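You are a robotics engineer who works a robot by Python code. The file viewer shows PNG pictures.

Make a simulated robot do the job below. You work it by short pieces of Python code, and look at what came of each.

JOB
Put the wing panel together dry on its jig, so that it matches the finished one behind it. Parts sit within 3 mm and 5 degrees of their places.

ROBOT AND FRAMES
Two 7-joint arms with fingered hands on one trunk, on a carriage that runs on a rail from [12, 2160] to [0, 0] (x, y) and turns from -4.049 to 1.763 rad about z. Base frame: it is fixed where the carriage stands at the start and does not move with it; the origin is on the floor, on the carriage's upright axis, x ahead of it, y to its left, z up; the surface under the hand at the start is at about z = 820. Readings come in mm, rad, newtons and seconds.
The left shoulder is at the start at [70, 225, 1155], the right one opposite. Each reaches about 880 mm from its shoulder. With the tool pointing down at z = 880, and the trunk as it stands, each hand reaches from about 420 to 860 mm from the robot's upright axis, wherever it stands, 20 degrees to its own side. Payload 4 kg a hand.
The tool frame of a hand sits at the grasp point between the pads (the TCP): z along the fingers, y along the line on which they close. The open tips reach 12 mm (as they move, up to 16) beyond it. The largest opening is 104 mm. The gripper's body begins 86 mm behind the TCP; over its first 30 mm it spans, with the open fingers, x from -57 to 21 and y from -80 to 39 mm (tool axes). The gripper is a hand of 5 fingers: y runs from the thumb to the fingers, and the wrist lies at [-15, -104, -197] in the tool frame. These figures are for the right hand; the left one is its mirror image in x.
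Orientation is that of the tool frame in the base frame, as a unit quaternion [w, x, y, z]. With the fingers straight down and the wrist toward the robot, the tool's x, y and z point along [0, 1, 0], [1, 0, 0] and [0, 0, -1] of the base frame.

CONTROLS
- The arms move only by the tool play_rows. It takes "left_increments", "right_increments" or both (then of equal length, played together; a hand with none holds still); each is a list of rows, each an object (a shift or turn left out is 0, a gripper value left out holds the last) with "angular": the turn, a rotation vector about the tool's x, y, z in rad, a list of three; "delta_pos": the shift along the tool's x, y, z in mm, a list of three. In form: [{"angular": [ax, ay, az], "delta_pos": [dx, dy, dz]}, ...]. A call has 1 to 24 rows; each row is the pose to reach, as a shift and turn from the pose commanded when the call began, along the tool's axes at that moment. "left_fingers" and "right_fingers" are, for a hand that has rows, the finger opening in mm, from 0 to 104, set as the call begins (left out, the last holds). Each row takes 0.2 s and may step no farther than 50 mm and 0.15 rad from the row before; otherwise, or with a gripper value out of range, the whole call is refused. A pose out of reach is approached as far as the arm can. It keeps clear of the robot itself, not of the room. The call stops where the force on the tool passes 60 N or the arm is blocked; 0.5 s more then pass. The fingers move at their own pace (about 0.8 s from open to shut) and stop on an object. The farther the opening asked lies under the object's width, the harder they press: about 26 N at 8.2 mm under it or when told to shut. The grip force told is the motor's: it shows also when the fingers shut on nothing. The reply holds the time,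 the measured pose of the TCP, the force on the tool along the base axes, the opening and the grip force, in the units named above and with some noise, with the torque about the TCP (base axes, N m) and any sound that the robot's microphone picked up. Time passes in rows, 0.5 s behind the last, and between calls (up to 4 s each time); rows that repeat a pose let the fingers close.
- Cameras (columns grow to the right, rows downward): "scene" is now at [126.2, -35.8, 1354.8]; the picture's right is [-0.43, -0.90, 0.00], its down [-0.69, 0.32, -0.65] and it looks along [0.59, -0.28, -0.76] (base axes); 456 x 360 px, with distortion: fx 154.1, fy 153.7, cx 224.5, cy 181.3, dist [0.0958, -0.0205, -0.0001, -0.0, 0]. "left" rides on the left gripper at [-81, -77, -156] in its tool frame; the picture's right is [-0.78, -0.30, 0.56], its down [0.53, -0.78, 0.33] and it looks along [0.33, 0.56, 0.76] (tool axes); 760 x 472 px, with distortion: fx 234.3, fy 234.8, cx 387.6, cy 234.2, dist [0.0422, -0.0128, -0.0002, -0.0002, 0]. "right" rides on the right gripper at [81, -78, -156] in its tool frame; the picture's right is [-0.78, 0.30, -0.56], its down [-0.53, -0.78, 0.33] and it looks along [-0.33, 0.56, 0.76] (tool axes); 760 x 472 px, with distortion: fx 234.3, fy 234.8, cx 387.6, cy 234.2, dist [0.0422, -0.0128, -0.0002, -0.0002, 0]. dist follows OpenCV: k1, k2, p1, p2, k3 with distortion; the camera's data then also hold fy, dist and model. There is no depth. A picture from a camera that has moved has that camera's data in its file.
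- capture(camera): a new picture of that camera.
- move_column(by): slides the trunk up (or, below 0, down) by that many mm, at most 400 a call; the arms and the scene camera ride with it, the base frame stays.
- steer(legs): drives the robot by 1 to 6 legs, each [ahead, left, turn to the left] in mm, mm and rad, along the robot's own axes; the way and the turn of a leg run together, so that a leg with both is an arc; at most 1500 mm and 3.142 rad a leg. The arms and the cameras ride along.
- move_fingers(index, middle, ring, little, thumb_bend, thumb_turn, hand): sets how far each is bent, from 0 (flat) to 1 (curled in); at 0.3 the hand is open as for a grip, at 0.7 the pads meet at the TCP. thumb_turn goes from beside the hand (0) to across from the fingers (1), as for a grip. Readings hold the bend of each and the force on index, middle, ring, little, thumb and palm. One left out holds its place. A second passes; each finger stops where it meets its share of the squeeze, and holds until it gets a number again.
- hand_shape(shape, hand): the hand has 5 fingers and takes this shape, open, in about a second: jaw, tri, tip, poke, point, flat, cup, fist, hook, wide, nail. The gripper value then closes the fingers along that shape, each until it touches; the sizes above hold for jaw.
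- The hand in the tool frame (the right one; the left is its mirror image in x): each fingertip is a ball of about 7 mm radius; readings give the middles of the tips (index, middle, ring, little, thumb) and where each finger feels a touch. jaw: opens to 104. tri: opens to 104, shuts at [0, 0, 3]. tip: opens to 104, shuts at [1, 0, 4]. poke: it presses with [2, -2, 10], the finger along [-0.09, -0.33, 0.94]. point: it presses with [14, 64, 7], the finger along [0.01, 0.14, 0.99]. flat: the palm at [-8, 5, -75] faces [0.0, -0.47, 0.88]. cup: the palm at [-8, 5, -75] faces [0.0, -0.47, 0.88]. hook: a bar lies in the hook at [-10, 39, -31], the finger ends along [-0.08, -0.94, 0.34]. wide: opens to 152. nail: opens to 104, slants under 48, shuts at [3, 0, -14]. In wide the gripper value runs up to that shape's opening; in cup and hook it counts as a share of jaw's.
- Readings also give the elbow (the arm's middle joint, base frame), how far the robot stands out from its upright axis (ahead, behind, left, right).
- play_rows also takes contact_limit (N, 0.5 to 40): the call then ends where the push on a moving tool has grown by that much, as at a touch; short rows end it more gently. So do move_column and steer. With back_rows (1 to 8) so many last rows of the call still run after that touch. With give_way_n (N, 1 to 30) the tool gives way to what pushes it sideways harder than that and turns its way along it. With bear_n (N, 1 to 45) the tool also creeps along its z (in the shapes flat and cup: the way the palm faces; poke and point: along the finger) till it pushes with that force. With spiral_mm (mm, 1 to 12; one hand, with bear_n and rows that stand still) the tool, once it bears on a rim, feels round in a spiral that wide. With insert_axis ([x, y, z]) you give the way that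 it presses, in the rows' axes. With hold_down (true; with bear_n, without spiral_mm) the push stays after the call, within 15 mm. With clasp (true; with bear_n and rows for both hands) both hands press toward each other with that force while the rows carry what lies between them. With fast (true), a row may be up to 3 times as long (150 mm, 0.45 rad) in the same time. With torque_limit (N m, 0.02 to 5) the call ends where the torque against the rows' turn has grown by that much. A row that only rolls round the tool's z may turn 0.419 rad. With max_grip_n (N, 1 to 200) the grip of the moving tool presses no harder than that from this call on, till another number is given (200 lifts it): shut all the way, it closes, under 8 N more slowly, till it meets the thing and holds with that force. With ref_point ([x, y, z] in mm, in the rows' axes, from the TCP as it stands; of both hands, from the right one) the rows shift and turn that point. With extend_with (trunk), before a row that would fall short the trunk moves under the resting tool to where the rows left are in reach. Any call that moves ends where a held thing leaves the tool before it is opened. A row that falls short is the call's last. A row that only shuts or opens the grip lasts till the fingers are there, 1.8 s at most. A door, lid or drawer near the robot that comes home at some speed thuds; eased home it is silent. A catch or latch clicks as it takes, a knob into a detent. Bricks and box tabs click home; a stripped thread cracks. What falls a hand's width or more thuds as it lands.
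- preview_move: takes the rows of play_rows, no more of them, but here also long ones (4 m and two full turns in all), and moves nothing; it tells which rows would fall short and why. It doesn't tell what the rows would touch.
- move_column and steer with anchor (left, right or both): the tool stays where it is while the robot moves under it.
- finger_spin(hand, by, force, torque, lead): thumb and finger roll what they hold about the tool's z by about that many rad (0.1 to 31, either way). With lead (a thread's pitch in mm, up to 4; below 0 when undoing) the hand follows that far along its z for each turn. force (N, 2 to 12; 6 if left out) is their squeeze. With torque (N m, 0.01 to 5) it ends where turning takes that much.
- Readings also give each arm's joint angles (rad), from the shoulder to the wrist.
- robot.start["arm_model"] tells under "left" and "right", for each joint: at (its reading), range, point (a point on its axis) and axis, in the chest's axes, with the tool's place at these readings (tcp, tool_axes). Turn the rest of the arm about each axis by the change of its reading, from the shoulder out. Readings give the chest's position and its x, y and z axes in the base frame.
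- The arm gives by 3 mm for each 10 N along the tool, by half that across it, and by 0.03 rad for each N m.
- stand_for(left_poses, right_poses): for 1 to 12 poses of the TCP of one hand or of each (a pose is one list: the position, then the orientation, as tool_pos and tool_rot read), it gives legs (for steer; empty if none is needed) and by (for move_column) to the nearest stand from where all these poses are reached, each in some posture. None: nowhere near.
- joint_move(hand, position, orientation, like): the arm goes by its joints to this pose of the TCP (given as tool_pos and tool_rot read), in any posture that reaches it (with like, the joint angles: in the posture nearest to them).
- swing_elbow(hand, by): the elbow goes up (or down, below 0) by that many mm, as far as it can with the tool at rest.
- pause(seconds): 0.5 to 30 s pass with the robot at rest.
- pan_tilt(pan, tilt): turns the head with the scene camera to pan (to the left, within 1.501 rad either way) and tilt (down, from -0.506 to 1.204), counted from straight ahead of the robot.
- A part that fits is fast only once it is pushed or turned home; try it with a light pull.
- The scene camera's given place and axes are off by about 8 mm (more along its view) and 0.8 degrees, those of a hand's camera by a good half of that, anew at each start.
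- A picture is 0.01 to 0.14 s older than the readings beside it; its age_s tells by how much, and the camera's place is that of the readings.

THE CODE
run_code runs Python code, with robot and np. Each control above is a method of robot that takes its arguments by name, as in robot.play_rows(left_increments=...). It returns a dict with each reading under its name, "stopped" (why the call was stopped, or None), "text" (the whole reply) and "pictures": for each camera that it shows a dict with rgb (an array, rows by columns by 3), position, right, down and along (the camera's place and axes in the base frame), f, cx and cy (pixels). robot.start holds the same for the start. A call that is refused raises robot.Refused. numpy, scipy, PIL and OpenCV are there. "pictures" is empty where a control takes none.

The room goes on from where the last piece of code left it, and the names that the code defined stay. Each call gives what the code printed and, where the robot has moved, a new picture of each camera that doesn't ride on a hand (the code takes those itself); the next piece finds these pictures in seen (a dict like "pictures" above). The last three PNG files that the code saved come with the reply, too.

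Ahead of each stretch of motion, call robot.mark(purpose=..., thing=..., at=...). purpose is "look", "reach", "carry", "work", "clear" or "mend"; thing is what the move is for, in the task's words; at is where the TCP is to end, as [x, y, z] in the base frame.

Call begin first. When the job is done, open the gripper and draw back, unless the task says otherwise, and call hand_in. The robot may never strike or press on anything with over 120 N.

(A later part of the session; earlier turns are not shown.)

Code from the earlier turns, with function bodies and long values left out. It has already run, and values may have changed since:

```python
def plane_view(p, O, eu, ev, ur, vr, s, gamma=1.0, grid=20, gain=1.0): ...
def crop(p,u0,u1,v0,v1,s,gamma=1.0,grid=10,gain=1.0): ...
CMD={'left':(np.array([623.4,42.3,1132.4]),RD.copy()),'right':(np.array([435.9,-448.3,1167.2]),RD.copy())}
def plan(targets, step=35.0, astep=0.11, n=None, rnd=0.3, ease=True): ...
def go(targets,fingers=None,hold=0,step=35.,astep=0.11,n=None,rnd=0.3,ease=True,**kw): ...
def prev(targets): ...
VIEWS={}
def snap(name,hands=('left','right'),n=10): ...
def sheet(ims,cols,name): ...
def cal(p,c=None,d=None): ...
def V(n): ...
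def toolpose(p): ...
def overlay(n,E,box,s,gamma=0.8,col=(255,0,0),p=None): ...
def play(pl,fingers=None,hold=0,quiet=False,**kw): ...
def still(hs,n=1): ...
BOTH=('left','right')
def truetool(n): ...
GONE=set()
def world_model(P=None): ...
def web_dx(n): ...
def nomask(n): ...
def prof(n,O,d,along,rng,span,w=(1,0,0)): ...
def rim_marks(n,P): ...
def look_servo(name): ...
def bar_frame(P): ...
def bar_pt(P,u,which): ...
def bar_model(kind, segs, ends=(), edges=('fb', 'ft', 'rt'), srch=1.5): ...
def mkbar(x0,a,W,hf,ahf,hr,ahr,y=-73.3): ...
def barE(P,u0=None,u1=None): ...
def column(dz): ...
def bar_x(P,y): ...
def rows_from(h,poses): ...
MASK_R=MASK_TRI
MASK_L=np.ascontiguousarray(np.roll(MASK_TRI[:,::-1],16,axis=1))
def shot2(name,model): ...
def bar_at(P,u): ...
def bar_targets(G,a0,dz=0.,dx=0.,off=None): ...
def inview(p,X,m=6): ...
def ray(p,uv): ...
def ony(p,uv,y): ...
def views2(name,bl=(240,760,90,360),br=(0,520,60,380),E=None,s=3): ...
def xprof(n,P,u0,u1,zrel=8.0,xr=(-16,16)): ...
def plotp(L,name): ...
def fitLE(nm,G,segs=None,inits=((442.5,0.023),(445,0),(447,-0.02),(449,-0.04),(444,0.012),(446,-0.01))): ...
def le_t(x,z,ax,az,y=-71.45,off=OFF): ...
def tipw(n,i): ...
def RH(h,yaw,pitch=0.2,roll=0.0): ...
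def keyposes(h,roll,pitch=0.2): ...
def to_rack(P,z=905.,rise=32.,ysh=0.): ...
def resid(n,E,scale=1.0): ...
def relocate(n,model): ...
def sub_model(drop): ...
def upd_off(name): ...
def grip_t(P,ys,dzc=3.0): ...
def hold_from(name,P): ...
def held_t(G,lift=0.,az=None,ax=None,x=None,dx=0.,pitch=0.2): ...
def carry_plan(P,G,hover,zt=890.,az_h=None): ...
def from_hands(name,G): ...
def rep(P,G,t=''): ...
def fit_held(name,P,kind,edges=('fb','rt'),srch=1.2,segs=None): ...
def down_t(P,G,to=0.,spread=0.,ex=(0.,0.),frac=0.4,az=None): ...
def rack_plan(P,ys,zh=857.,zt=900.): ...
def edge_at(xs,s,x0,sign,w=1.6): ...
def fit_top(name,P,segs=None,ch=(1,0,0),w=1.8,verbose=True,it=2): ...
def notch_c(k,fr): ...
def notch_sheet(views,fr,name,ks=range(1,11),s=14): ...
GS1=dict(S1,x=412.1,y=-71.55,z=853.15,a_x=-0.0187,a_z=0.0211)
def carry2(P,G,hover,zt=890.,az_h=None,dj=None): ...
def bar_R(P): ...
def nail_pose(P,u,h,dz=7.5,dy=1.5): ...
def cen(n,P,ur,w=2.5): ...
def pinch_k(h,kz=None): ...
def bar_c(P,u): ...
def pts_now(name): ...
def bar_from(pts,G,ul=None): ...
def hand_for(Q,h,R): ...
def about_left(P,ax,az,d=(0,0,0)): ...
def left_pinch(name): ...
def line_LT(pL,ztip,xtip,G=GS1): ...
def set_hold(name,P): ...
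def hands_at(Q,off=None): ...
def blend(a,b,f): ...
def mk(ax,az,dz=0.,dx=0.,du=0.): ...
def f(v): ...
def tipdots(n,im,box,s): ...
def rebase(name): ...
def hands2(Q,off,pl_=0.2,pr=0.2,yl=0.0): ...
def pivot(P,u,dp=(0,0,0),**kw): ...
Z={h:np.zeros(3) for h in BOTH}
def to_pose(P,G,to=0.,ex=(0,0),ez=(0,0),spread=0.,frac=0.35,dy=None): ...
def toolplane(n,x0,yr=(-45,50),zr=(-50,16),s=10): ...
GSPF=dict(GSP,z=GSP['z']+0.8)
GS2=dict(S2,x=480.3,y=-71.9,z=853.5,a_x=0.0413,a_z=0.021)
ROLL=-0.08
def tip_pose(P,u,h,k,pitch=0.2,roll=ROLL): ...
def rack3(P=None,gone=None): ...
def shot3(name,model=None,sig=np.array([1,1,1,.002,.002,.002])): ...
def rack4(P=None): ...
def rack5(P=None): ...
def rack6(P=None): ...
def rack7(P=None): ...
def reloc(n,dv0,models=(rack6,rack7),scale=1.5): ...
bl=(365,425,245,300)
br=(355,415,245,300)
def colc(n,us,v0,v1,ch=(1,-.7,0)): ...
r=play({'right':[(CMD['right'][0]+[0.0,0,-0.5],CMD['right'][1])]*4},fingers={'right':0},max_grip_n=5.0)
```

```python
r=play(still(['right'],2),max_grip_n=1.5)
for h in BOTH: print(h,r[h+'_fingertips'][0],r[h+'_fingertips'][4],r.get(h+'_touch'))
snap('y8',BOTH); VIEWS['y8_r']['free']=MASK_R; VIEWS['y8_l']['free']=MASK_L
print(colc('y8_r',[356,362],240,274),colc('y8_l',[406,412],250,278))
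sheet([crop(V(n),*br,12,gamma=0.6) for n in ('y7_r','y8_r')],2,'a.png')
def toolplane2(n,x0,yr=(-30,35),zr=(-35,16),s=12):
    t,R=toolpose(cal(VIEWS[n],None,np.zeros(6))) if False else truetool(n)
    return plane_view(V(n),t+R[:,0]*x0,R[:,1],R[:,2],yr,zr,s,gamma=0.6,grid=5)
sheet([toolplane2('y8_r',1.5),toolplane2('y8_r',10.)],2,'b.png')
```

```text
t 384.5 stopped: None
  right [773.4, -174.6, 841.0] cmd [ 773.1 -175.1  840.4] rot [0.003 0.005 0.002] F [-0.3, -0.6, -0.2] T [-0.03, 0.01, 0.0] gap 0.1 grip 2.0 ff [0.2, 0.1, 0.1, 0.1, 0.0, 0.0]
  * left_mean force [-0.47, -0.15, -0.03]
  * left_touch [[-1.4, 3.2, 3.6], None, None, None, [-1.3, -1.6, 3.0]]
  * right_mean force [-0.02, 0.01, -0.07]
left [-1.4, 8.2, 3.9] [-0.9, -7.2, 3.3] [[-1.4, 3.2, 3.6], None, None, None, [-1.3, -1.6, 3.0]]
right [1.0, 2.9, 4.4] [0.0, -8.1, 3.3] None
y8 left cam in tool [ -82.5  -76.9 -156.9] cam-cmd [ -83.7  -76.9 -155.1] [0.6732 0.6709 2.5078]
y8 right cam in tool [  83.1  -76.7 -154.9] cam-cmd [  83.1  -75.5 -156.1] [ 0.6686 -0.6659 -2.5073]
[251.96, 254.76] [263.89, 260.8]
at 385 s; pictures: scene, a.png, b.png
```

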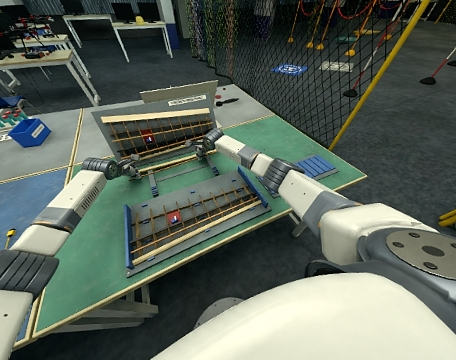

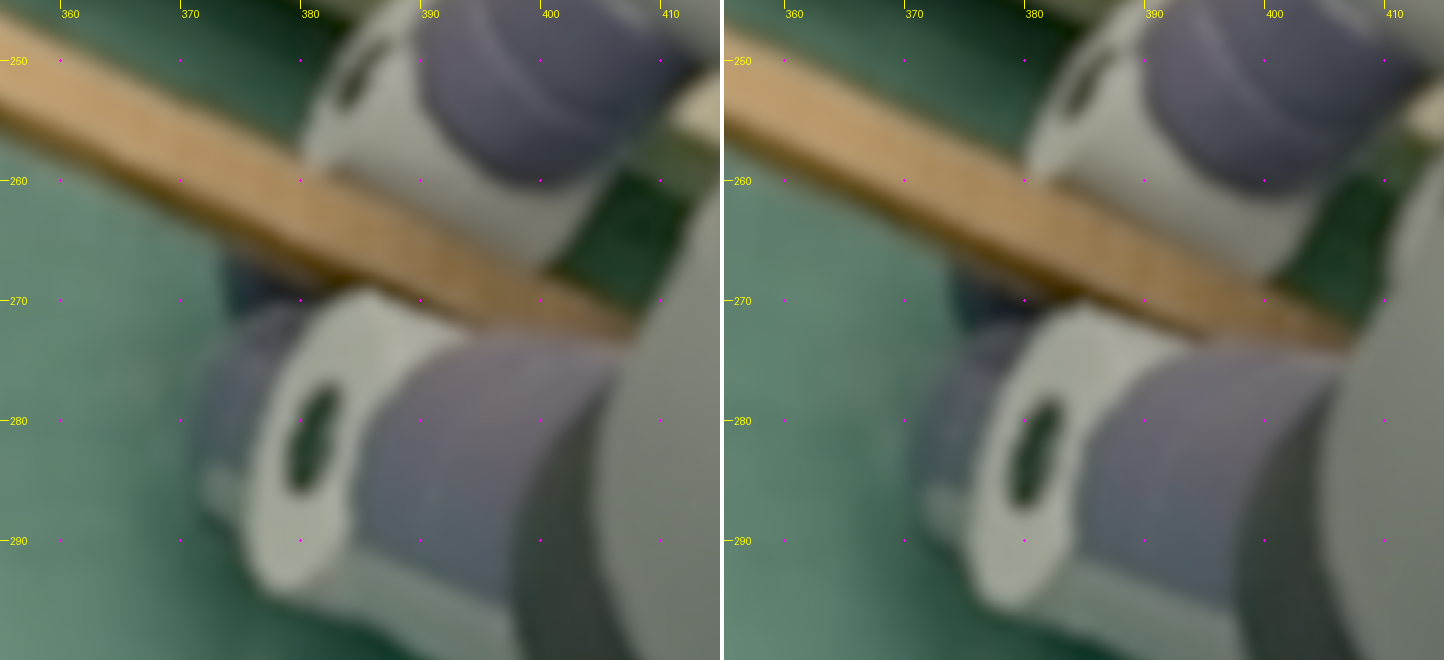

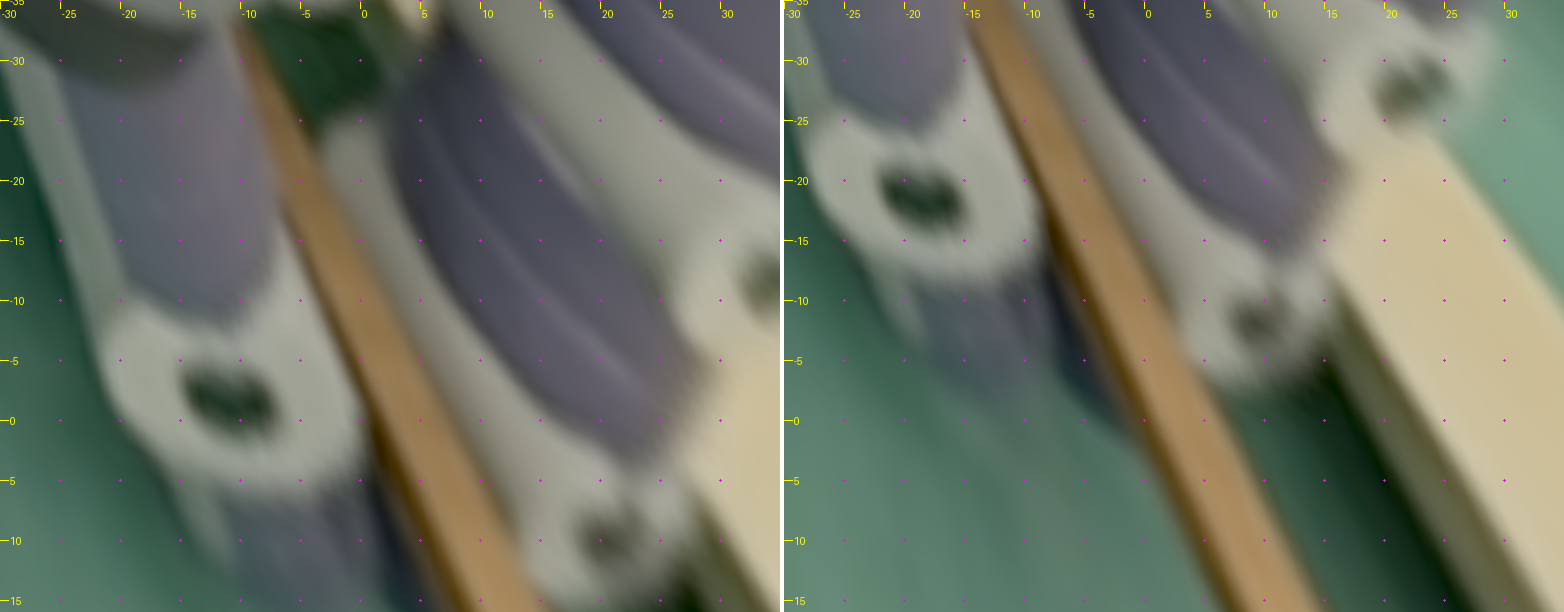

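```python
HK={'left':np.array([-0.4,1.2,3.5]),'right':np.array([1.5,-0.8,-9.5])}; HU={'left':197.4,'right':-100.}
def hands3(Q,off,pl_=0.2,pr=0.2,roll=ROLL):
    out={}
    for h in BOTH:
        R=RH(h,-Q['a_x'],(pl_-Q['a_z']) if h=='left' else (pr+Q['a_z']),roll)
        out[h]=(bar_c(Q,HU[h])-R@HK[h]-off[h],R)
    return out
Pc0=bar_from({h:CMD[h][0]+CMD[h][1]@HK[h] for h in BOTH},GS2); print(Pc0, np.linalg.norm((CMD['left'][0]+CMD['left'][1]@HK['left'])-(CMD['right'][0]+CMD['right'][1]@HK['right'])))
Qs=[dict(Pc0,z=Pc0['z']+20,a_z=-0.01),dict(Pc0,x=Pc0['x']-55,z=886.,a_z=0.0,a_x=0.013),dict(GS2,x=GS2['x']+28,z=888.,a_z=0.012),dict(GS2,z=880.,a_z=0.018)]
W=[hands3(Q,Z) for Q in Qs]
T={h:[w[h] for w in W] for h in BOTH}
for h in BOTH: print(CMD[h][0].round(1),[t[0].round(1) for t in T[h]])
pl=plan(T,step=24.); print(len(pl['left']))
print(np.round([p[0] for p in pl['left'][:7]],1)); print(np.round([p[0] for p in pl['right'][:7]],1))
r=prev(pl)
```

```text
{'x': np.float64(773.1712655499789), 'y': np.float64(-73.26926120661173), 'z': np.float64(842.8074287606621), 'a_x': np.float64(0.016346775297657486), 'a_z': np.float64(-0.04492632888842602), 'a_roll': 0.0, 'W': 5.0, 'a_W': 0.0, 'hf': 5.0, 'a_hf': 0, 'hr': 5.0, 'a_hr': 0, 'L': 495.8} 302.284615091881
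[775.  127.6 839.6] [array([775. , 125.3, 866.6]), array([719.3, 125.2, 891.7]), array([515. , 126.4, 896.1]), array([487. , 126.3, 889.3])]
[ 773.1 -175.1  840.4] [array([ 773.1, -172.9,  856.8]), array([ 718.4, -172.9,  879. ]), array([ 505.8, -171.4,  879.8]), array([ 477.8, -171.3,  871.2])]
19
[[775.  127.3 842.4]
 [775.  126.6 851. ]
 [773.7 125.5 864.4]
 [758.1 125.3 874.2]
 [738.3 125.2 883.2]
 [718.2 125.3 890.1]
 [697.6 125.3 892.2]]
[[ 773.1 -174.8  842.1]
 [ 773.1 -174.2  847.3]
 [ 771.8 -173.1  855.6]
 [ 756.5 -172.9  863.5]
 [ 737.1 -172.9  871.4]
 [ 717.1 -172.8  877.5]
 [ 695.8 -172.7  879.1]]
every row is in reach
left fingertips at the last pose, as now bent (base frame): [[495.0, 123.0, 886.0], [481.0, 144.0, 945.0], [480.0, 162.0, 947.0], [479.0, 175.0, 951.0], [480.0, 124.0, 885.0]]
right fingertips at the last pose, as now bent (base frame): [[481.0, -168.0, 868.0], [470.0, -190.0, 919.0], [466.0, -208.0, 923.0], [464.0, -220.0, 926.0], [470.0, -170.0, 867.0]]
at 385 s; pictures: scene
```

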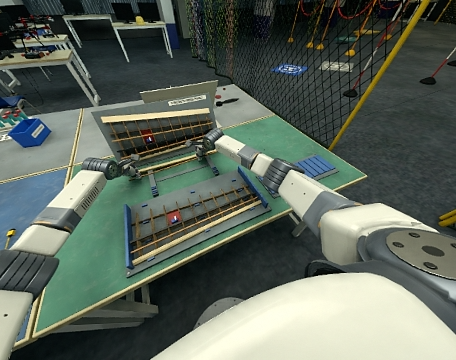

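```python
HU['right']=-103.5
Pc0=pivot(Pc0,0.)
d=(CMD['left'][0]+CMD['left'][1]@HK['left'])-bar_c(Pc0,HU['left']); Pc0['y']+=d[1]
Qs=[dict(Pc0,z=Pc0['z']+22,a_z=-0.01),dict(Pc0,x=Pc0['x']-55,z=886.,a_z=0.0,a_x=0.018),dict(GS2,x=GS2['x']+28,z=888.,a_z=0.012),dict(GS2,z=880.,a_z=0.018)]
W=[hands3(Q,Z) for Q in Qs]
T={h:[w[h] for w in W] for h in BOTH}
pl=plan(T,step=22.,rnd=0.25); print(len(pl['left']))
robot.mark(purpose='carry',thing='rear stringer',at=[477.,-174.,845.])
r=play(pl)
for h in BOTH: print(h,r[h+'_fingertips'][0],r[h+'_fingertips'][4],r.get(h+'_touch'))
GONE.add('s2')
shot2('x0',world_model)
upd_off('x0')
print(colc('x0_r',[356,362],240,274),colc('x0_l',[406,412],250,278))
P0=bar_from(pts_now('x0'),GS2); rep(P0,GS2,'hands')
F0=fit_top('x0',P0); rep(F0,GS2,'fit')
views2('x0',E=barE(P0))
```

```text
20
t 389.0 stopped: None
  left [487.0, 124.0, 888.5] cmd [487.  126.3 889.3] rot [-0.009  0.003 -0.   ] F [1.0, 0.6, -0.6] T [0.0, 0.0, 0.01] gap 1.1 grip 8.3 ff [7.3, 0.0, 0.0, 0.0, 7.1, 0.1]
  right [477.1, -174.2, 871.0] cmd [ 477.6 -174.8  871.1] rot [0.001 0.003 0.002] F [-0.8, -0.2, 1.7] T [0.0, 0.0, 0.05] gap 0.1 grip 1.5 ff [0.1, 0.0, 0.0, 0.1, 0.1, 0.1]
  * left_touch [[-1.8, 3.3, 4.0], None, None, None, [0.2, -2.7, 3.2]]
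left [-1.8, 7.2, 4.2] [-0.5, -8.5, 3.0] [[-1.8, 3.3, 4.0], None, None, None, [0.2, -2.7, 3.2]]
right [1.9, 4.9, 3.6] [0.0, -6.9, 3.3] None
x0 left cam in tool [ -80.5  -77.7 -157.8] cam-cmd [ -81.3  -77.3 -157.5] [0.6619 0.6718 2.5119]
x0 right cam in tool [  82.3  -78.1 -156.2] cam-cmd [  82.6  -78.2 -156.3] [ 0.6731 -0.6672 -2.5047]
x0_l dv [ 0.7 -1.1  0.3] [ 3.7  0.6 -0.8] tool [487.55 124.02 890.28] -cmd [ 0.53 -2.32  0.96] [-0.0059  0.0041  0.0002] edges 20 med 0.2
x0_r dv [-1.  -0.2  0.6] [ 0.9 -1.2 -2.1] tool [ 477.45 -173.14  870.94] -cmd [-0.16  1.68 -0.19] [-0.0025  0.0013  0.0002] edges 31 med 0.18
[247.61, 251.86] [263.92, 259.58]
hands dx root/tip 0.69 -0.58 dz root/tip 27.0 26.4 dy -0.3
x 480.26 a 0.0339 res [ 0.46  0.35  0.29  0.27 -0.18 -0.29 -0.38 -0.53] W [5.  4.9 4.9 5.1 5.  5.  5.  4.9]
fit dx root/tip -1.71 1.63 dz root/tip 27.0 26.4 dy -0.3
at 389 s; pictures: scene, a.png, b.png
```

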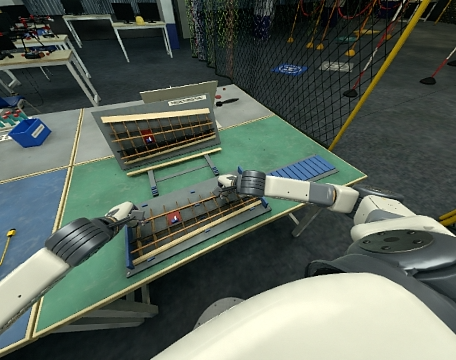

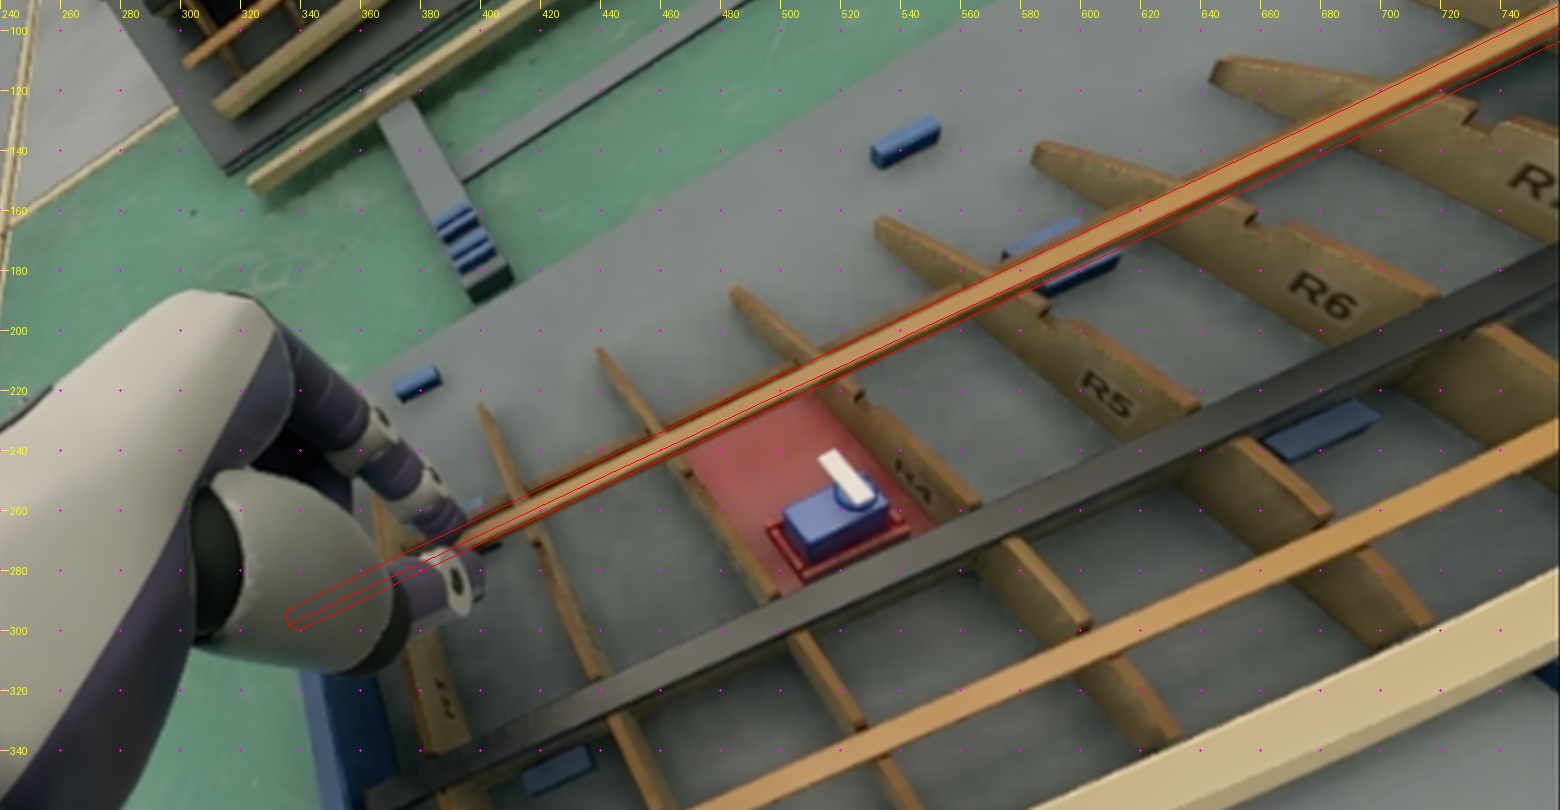

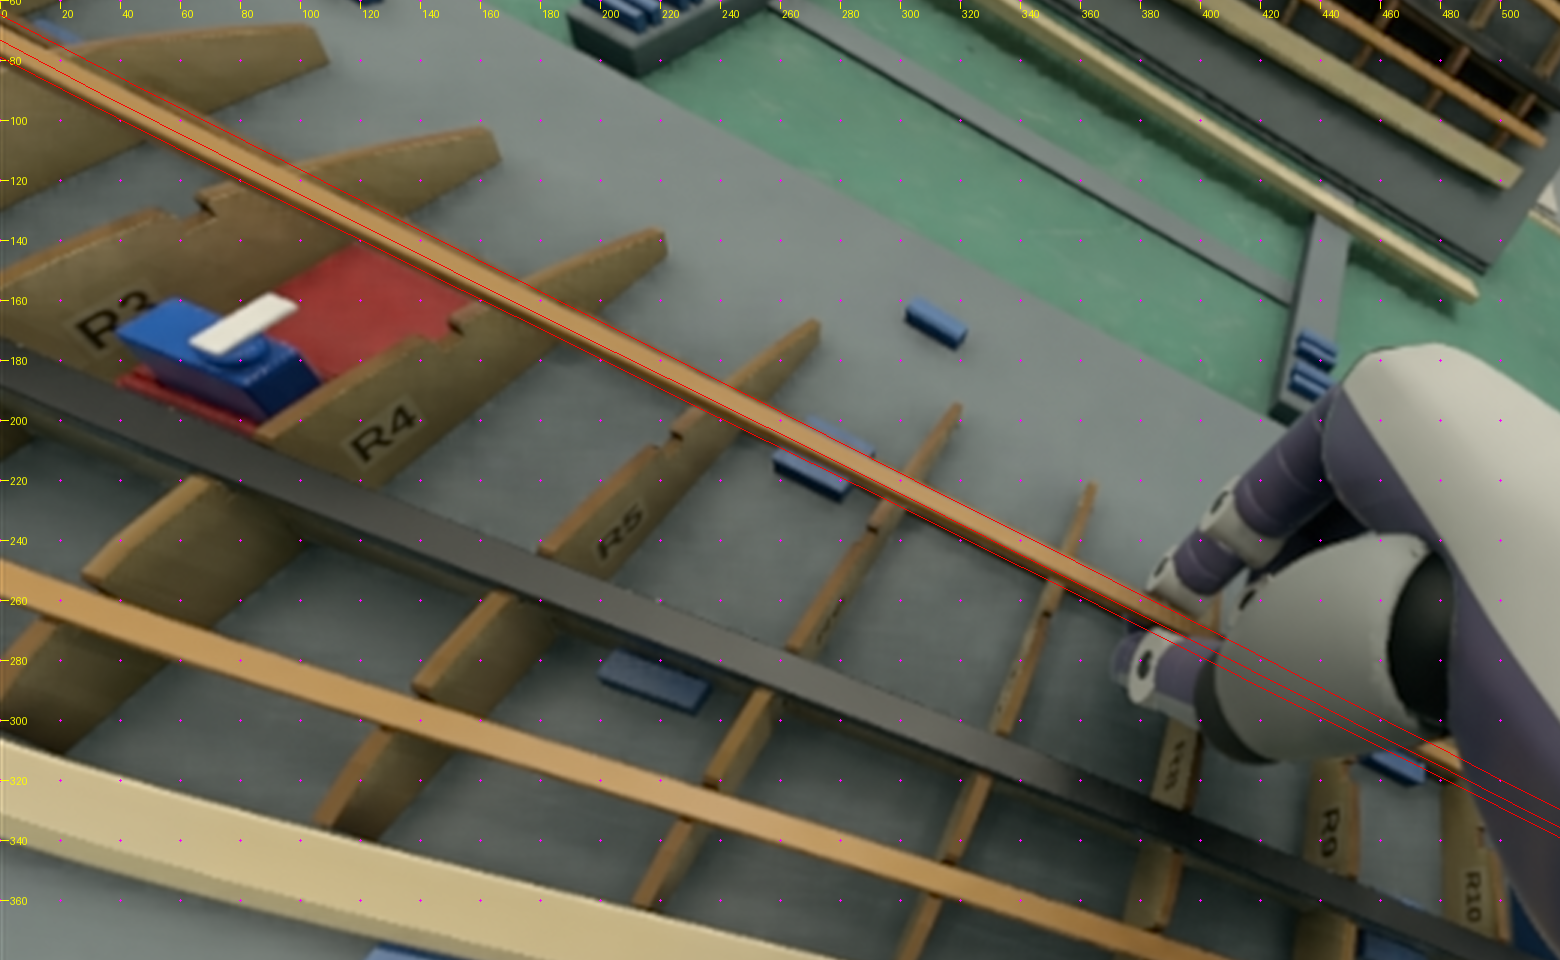

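```python
sheet([crop(V(n),*br,10,gamma=0.6) for n in ('y8_r','x0_r')]+[crop(V(n),*bl,10,gamma=0.6) for n in ('y8_l','x0_l')],2,'a.png')
def perp(n,h,us):
    # stringer's centre (top face) against the tool: coordinate across the line of sight
    out=[]
    for ur in us:
        Q=dict(P0); xs,v,ang=xprof(n,Q,*ur,zrel=Q['hf'],xr=(-10,10)); s=v@np.array((1,0,0),float)
        f=edge_at(xs,s,-2.5,1,2.5); b=edge_at(xs,s,2.5,-1,2.5); out.append((np.mean(ur),round((f+b)/2,2),round(b-f,1),round(float(np.mean(ang)),2)))
    return out
print(perp('x0_l','left',[(165,185),(130,165),(80,130),(20,80),(-40,20)]))
print(perp('x0_r','right',[(-90,-70),(-70,-30),(-30,20),(20,70),(70,130)]))
for n in ('x0_l','x0_r'): print(n,web_dx(n), fit_held('x0',GSPF,'sp',segs={n:[(-40,20),(20,90),(90,130)]})['x']-GSPF['x'])
```

```text
[(np.float64(175.0), -1.66, 5.0, 29.88), (np.float64(147.5), -1.35, 5.1, 29.48), (np.float64(105.0), -0.82, 5.0, 28.87), (np.float64(50.0), -0.28, 4.8, 28.07), (np.float64(-10.0), 0.47, 5.0, 27.2)]
[(np.float64(-80.0), 0.62, 4.9, 31.65), (np.float64(-50.0), 0.28, 5.0, 32.15), (np.float64(-5.0), -0.33, 5.1, 32.89), (np.float64(45.0), -0.98, 4.9, 33.72), (np.float64(100.0), -1.65, 4.9, 34.63)]
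web dx -0.39 0.96
x0_l (np.float64(-0.3869615110468203), np.float64(0.961955735313154)) 0.17073048151996773
web dx -0.74 0.46
x0_r (np.float64(-0.7393703123738646), np.float64(0.46430799163942993)) -0.07881334544714491
at 389 s; pictures: a.png
```

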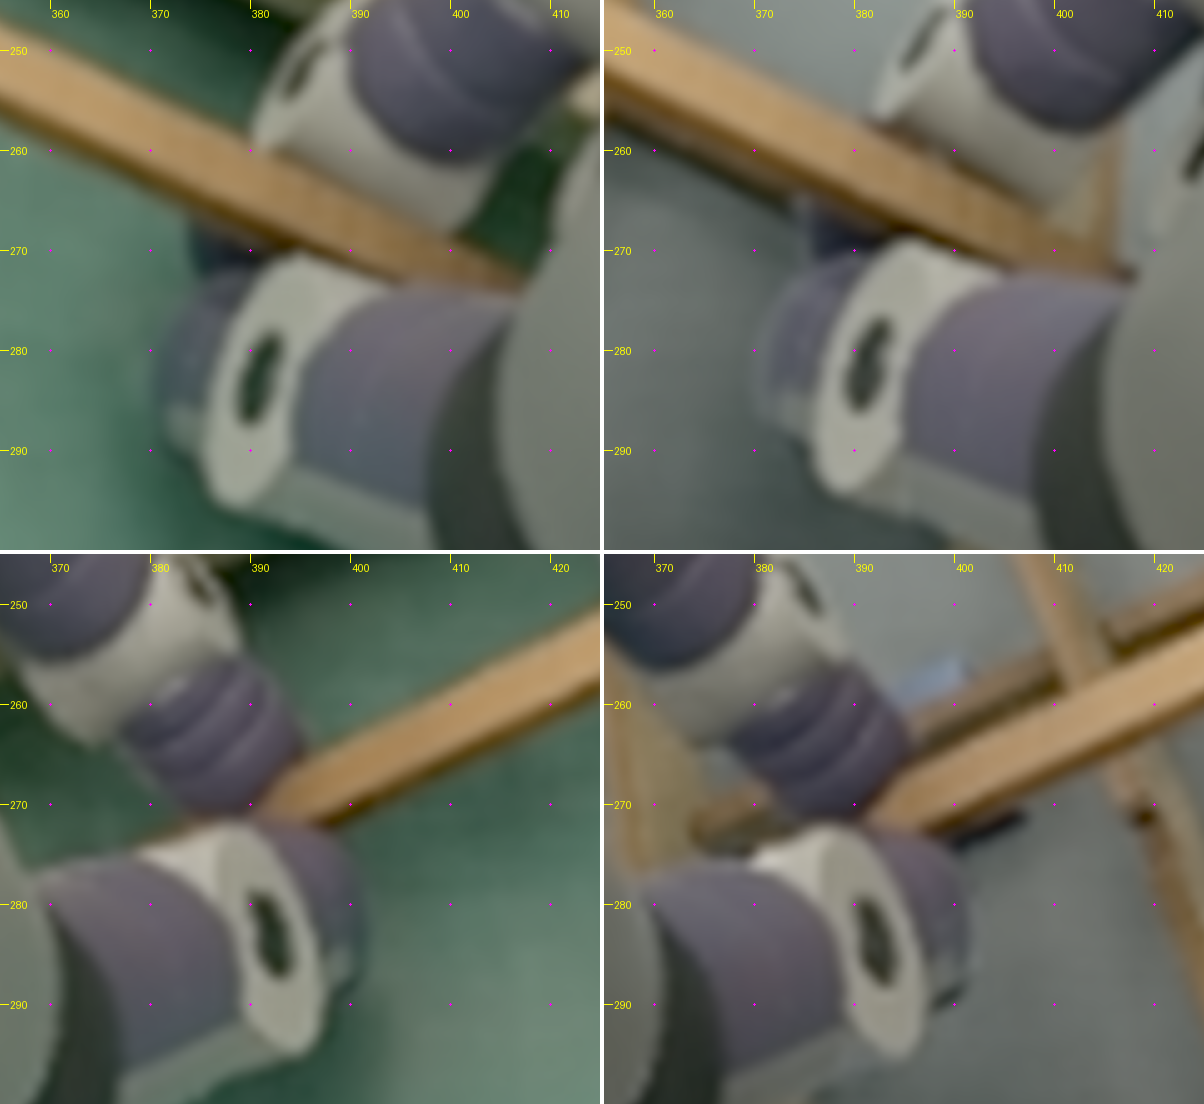

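```python
HK={'left':np.array([-0.6,0.5,5.3]),'right':np.array([1.5,0.2,-9.3])}
P0=bar_from(pts_now('x0'),GS2); rep(P0,GS2,'hands')
F0=fit_top('x0',P0); rep(F0,GS2,'fit')
ims=[]
for n,k,side in (('x0_r',3,-1),('x0_r',4,-1),('x0_r',5,-1),('ze_r',2,-1),('x0_l',5,1),('x0_l',6,1),('x0_l',7,1),('ze_l',7,1)):
    y=153.7-50*(k-1); u=y-GS2['y']; b=bar_at(GS2,u)
    ims.append(plane_view(V(n),b+[0,side*1.5,0],[1,0,0],[0,0,1],(-12,12),(12,-8),18,gamma=0.6,grid=2))
sheet(ims,4,'a.png')
E={}
for k in range(1,11):
    u=153.7-50*(k-1)-GS2['y']
    for sgn in (-1,1):
        b=bar_at(GS2,u)+[sgn*3.1,0,4.7-0.3*sgn]; E[f'n{k}{sgn}']=(b+[0,-4,0],b+[0,4,0])
sheet([overlay('x0_l',E,(385,540,205,290),7,gamma=0.6),overlay('x0_r',E,(205,360,190,275),7,gamma=0.6)],1,'b.png')
```

```text
hands dx root/tip -0.05 1.08 dz root/tip 25.0 27.0 dy -0.6
x 480.64 a 0.0372 res [ 0.45  0.33  0.25  0.24 -0.19 -0.26 -0.34 -0.48] W [5.  4.9 4.9 5.1 5.  5.  5.1 4.9]
fit dx root/tip -0.57 1.26 dz root/tip 25.0 27.0 dy -0.6
at 389 s; pictures: a.png, b.png
```

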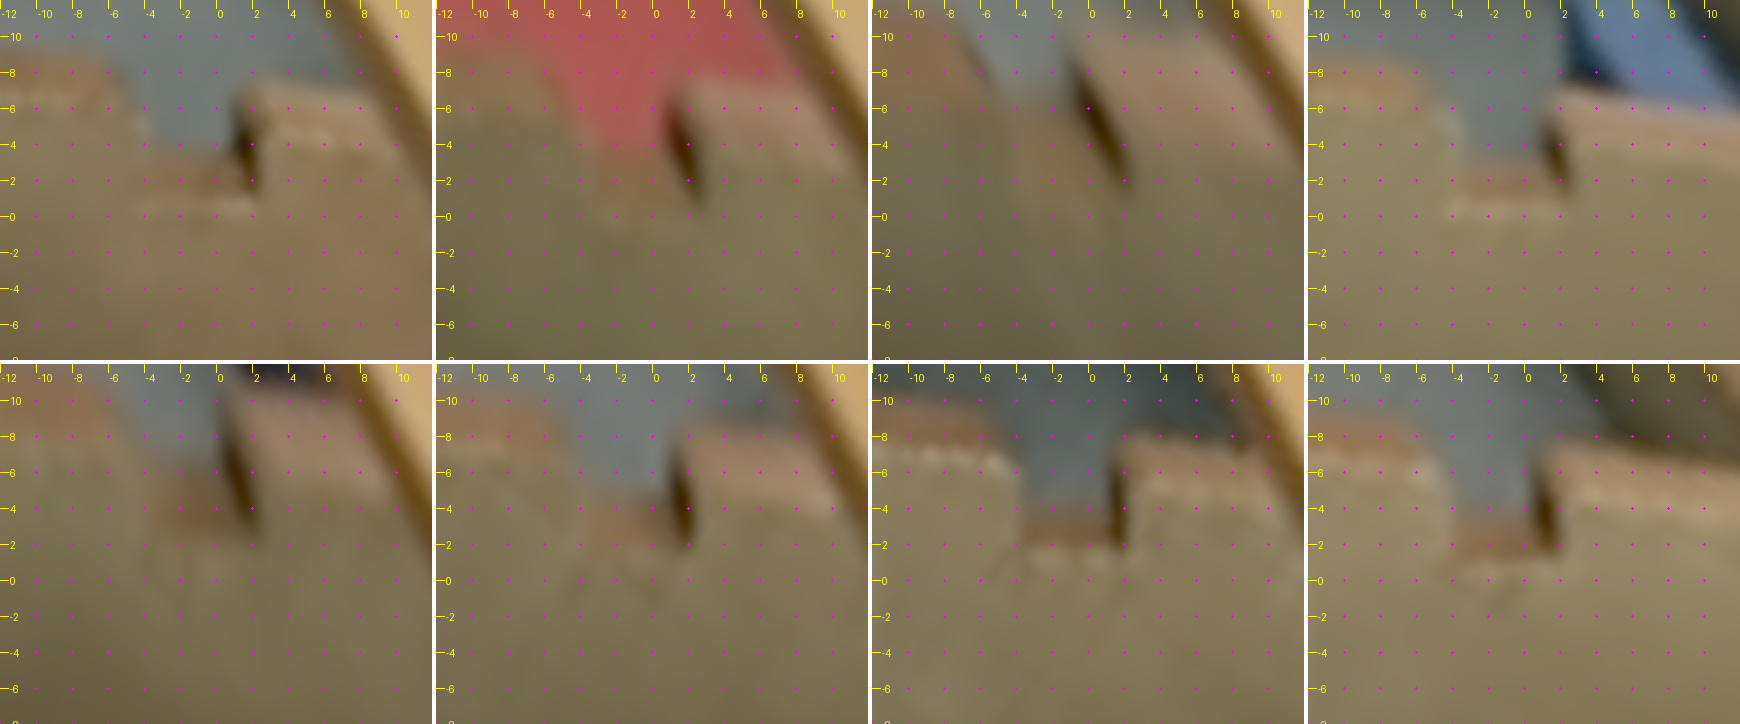

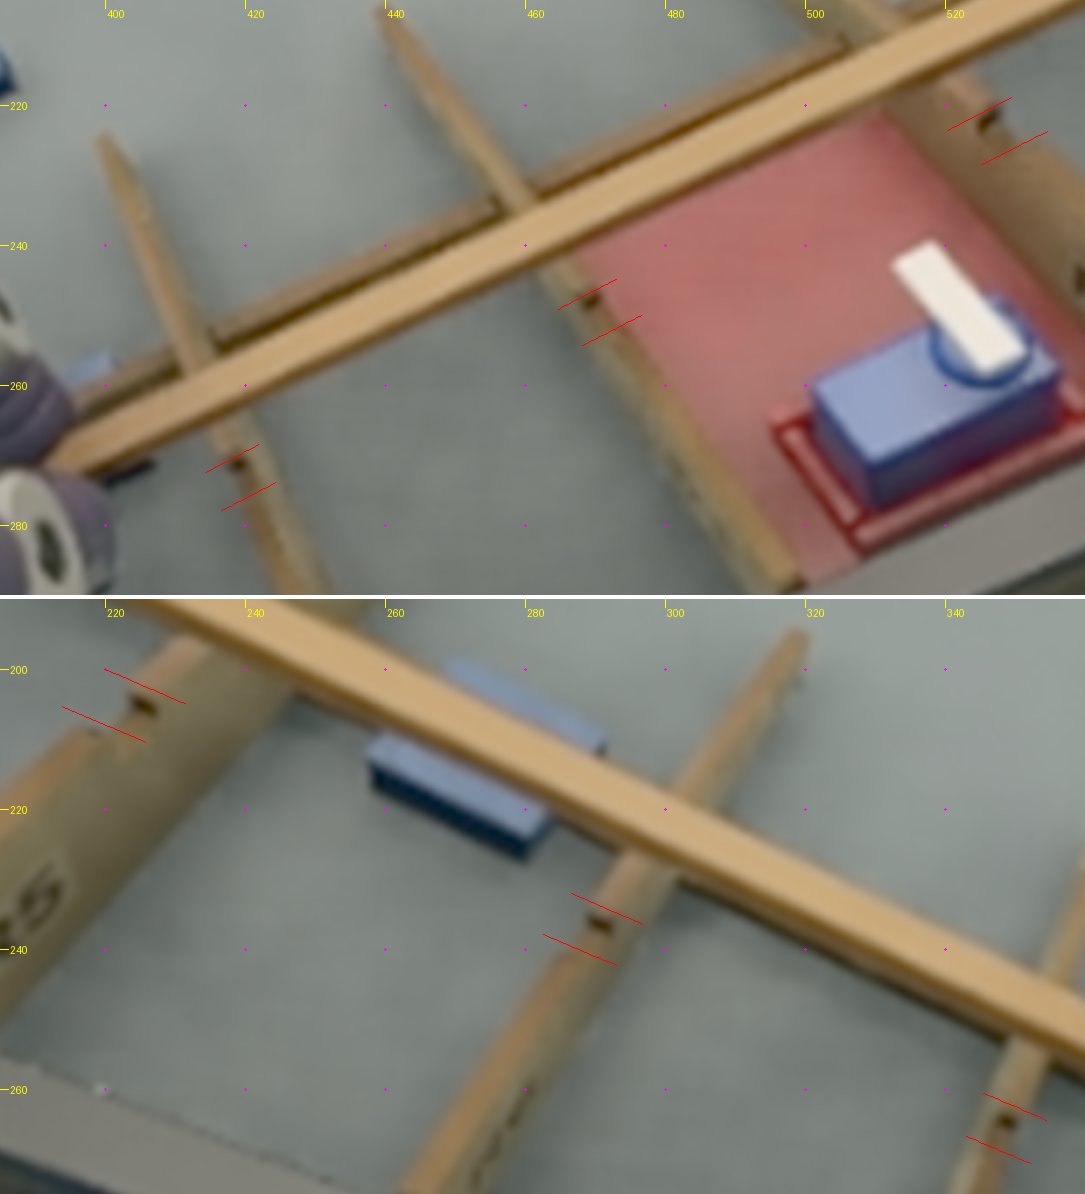

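```python
GS3=dict(GS2,x=GS2['x']-0.5,z=GS2['z']+0.8)
Pe=dict(P0,x=GS2['x']+(-0.3+1.2)/2,a_x=GS2['a_x']+(-0.3-1.2)/450); rep(Pe,GS3)
T=to_pose(Pe,GS3,to=7.0)
for h in BOTH: print(CMD[h][0].round(1),[t[0].round(1) for t in T[h]])
r=go(T,n=6,contact_limit=2.5)
for h in BOTH: print(h,r[h+'_fingertips'][0],r[h+'_fingertips'][4],r.get(h+'_touch'))
def look_s(nm,G):
    shot2(nm,world_model); upd_off(nm)
    P=bar_from(pts_now(nm),G); rep(P,G,'hands'); F=fit_top(nm,P); rep(F,G,'fit')
    ims=[]
    for n,k,side in ((nm+'_r',3,-1),(nm+'_r',4,-1),(nm+'_r',5,-1),(nm+'_l',4,1),(nm+'_l',5,1),(nm+'_l',6,1)):
        y=153.7-50*(k-1); u=y-G['y']; b=bar_at(G,u)
        ims.append(plane_view(V(n),b+[0,side*1.5,0],[1,0,0],[0,0,1],(-14,14),(16,-8),18,gamma=0.6,grid=2))
    sheet(ims,3,'a.png')
    sheet([crop(V(nm+'_l'),350,450,235,305,8,gamma=0.6),crop(V(nm+'_r'),330,430,235,305,8,gamma=0.6)],2,'b.png')
    return P,F
P1,F1=look_s('x1',GS3)
```

```text
dx root/tip 0.20 1.70 dz root/tip 24.2 26.2 dy -0.6
[487.  126.3 889.3] [array([486.7, 126.9, 883.2]), array([486.7, 126.9, 872. ])]
[ 477.6 -174.8  871.1] [array([ 476.3, -174.2,  864.6]), array([ 476.3, -174.2,  852.5])]
t 390.5 stopped: None
  left [486.2, 126.3, 873.3] cmd [486.7 126.9 872. ] rot [-0.004 -0.002  0.002] F [0.1, -0.6, -0.4] T [-0.04, -0.02, 0.05] gap 1.1 grip 7.8 ff [7.2, 0.1, 0.1, 0.1, 7.1, 0.1]
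  right [476.4, -174.3, 852.5] cmd [ 476.3 -174.2  852.5] rot [ 0.001 -0.001  0.002] F [-0.4, -0.4, -0.3] T [-0.02, 0.0, -0.02] gap 0.1 grip 1.6 ff [0.0, 0.0, 0.0, 0.1, 0.0, 0.0]
  * left_touch [[-2.1, 3.3, 4.0], None, None, None, [0.2, -2.1, 3.0]]
left [-1.8, 7.2, 4.2] [-0.4, -8.1, 2.7] [[-2.1, 3.3, 4.0], None, None, None, [0.2, -2.1, 3.0]]
right [1.9, 4.9, 3.6] [0.0, -6.9, 3.3] None
x1 left cam in tool [ -81.3  -76.5 -156.2] cam-cmd [ -81.8  -77.1 -157.5] [0.6703 0.6757 2.5118]
x1 right cam in tool [  82.3  -77.7 -154.6] cam-cmd [  81.9  -77.8 -154.7] [ 0.6694 -0.6729 -2.5065]
x1_l dv [ 0.3  1.  -0.7] [-0.2  1.2 -1. ] tool [486.48 126.02 873.87] -cmd [-0.24 -0.85  1.89] [-0.0027 -0.0036  0.0029] edges 22 med 0.18
x1_r dv [1.  0.4 0.1] [-0.4  3.2  2.3] tool [ 476.86 -173.49  851.38] -cmd [ 0.54  0.72 -1.09] [ 0.0025 -0.0006  0.0056] edges 20 med 0.18
hands dx root/tip -0.68 1.23 dz root/tip 8.1 5.4 dy 0.2
x 480.83 a 0.0309 res [-0.21 -0.19 -0.04  0.07  0.18  0.08  0.14 -0.03] W [5.2 5.  5.1 5.2 5.3 5.1 5.3 5.1]
fit dx root/tip -1.30 3.35 dz root/tip 8.1 5.4 dy 0.2
at 391 s; pictures: scene, a.png, b.png
```

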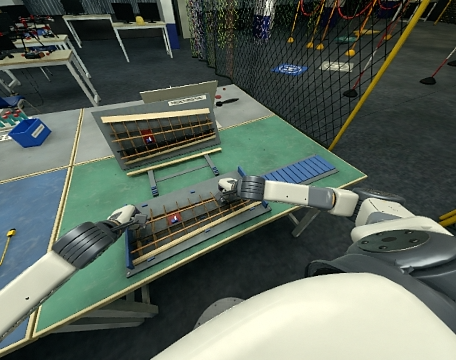

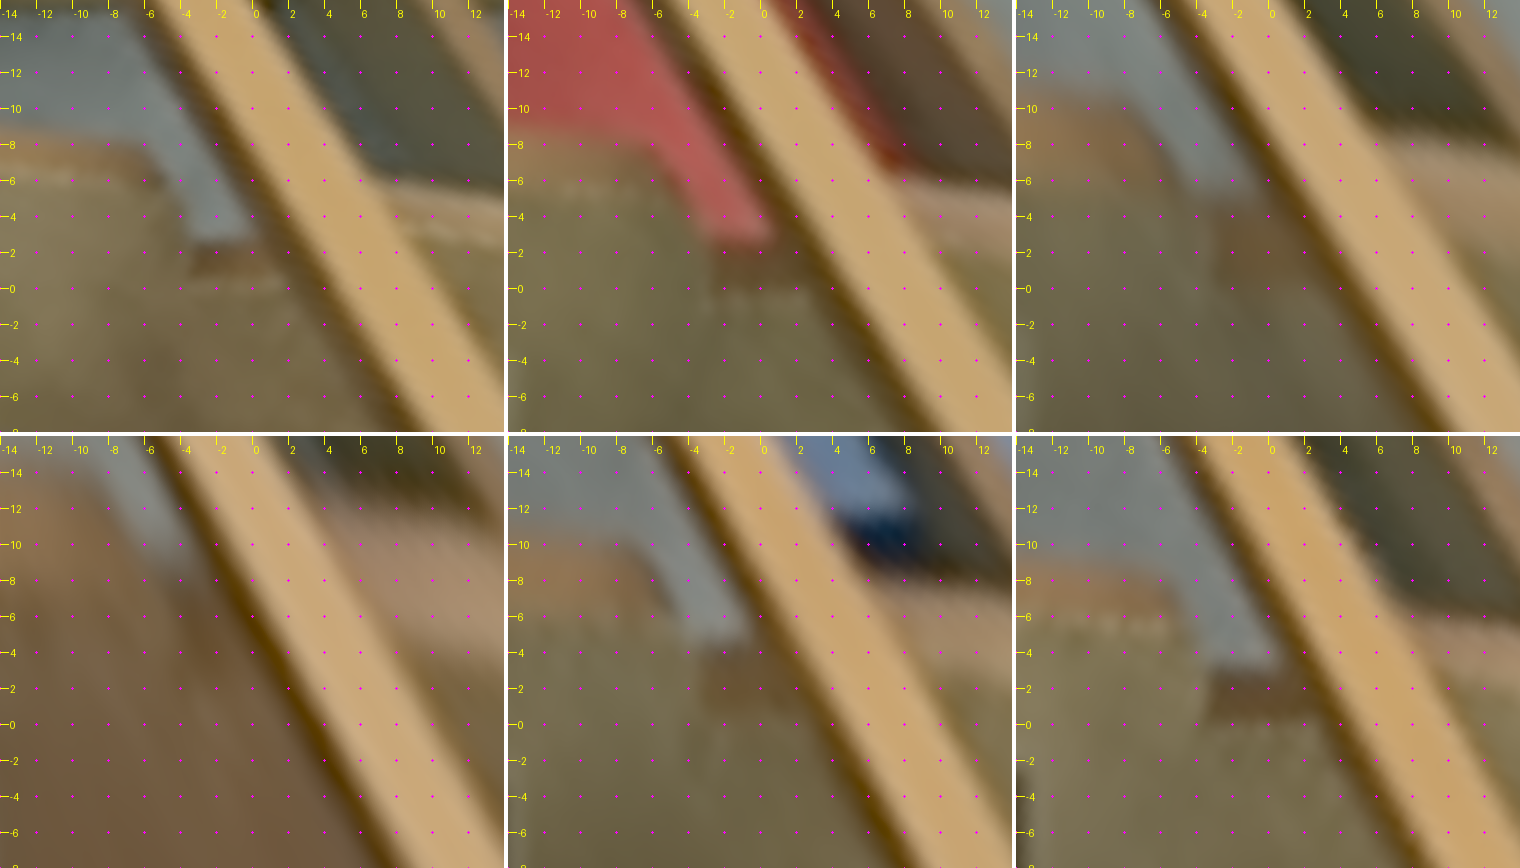

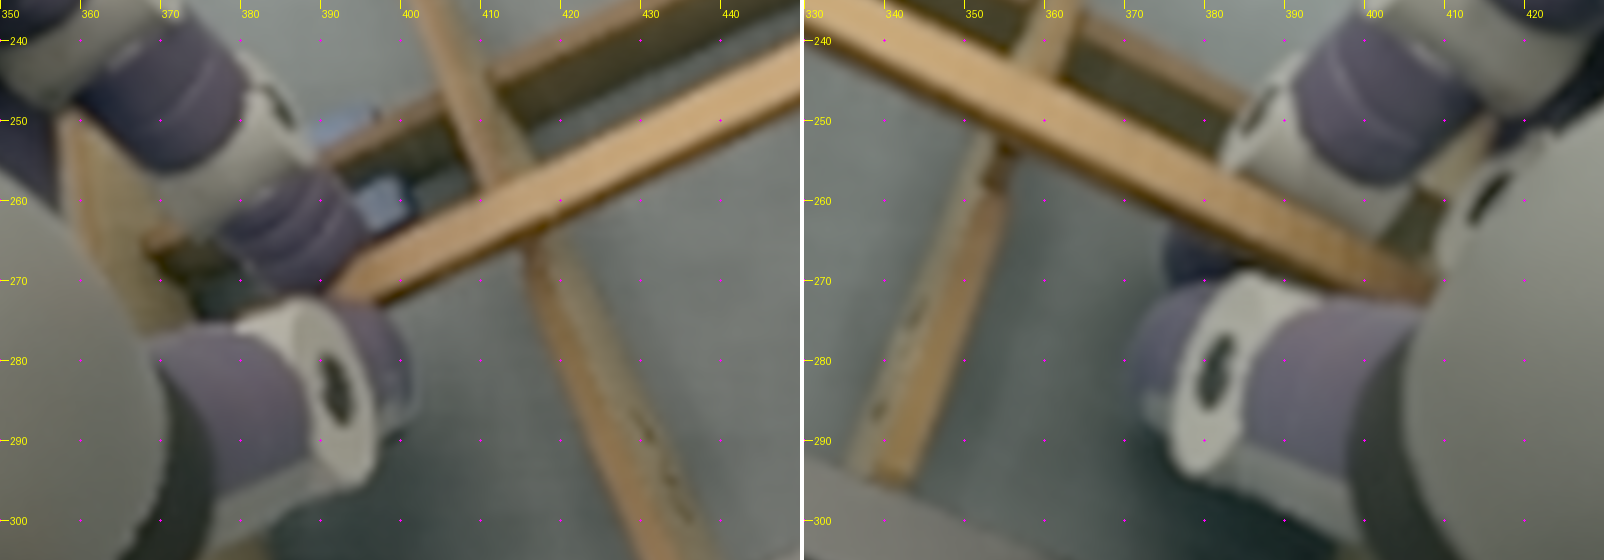

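```python
def perp2(n,Q,us):
    out=[]
    for ur in us:
        xs,v,ang=xprof(n,Q,*ur,zrel=Q['hf'],xr=(-10,10)); s=v@np.array((1,0,0),float)
        f=edge_at(xs,s,-2.5,1,3); b=edge_at(xs,s,2.5,-1,3); out.append((int(np.mean(ur)),round((f+b)/2,2)))
    return out
UL=[(165,185),(130,165),(80,130),(20,80),(-40,20)]; UR=[(-90,-70),(-70,-30),(-30,20),(20,70),(70,130)]
for nm,P in (('x0',P0),('x1',P1)):
    print(nm,perp2(nm+'_l',P,UL)); print(nm,perp2(nm+'_r',P,UR))
    for s in 'lr':
        n=nm+'_'+s
        print('  ',n,'spar',round(fit_held(nm,GSPF,'sp',segs={n:[(-40,20),(20,90),(90,130)]})['x']-GSPF['x'],2),'s1',round(fit_top(nm,GS1,segs={n:[(-60,-20),(-20,20),(20,60),(60,100)]},verbose=False)['x']-GS1['x'],2)); web_dx(n)
views2('x1',E={**{'a'+k:v for k,v in barE(P1).items()},**{'b'+k:v for k,v in barE(GSPF).items()}})
```

```text
x0 [(175, -0.24), (147, -0.2), (105, -0.07), (50, 0.04), (-10, 0.27)]
x0 [(-80, -0.1), (-50, -0.28), (-5, -0.41), (45, -0.58), (100, -0.81)]
code208:4: RuntimeWarning: invalid value encountered in scalar divide
  return float((xs[k]*gg).sum()/gg.sum())
   x0_l spar 0.17 s1 nan
web dx -0.39 0.96
   x0_r spar -0.08 s1 -1.22
web dx -0.74 0.46
x1 [(175, -0.17), (147, -0.13), (105, 0.08), (50, 0.35), (-10, 0.62)]
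x1 [(-80, 1.48), (-50, 1.24), (-5, 0.88), (45, 0.6), (100, 0.12)]
   x1_l spar -0.48 s1 nan
web dx -0.64 0.38
   x1_r spar -0.05 s1 nan
web dx -0.35 0.47
at 391 s; pictures: a.png, b.png
```

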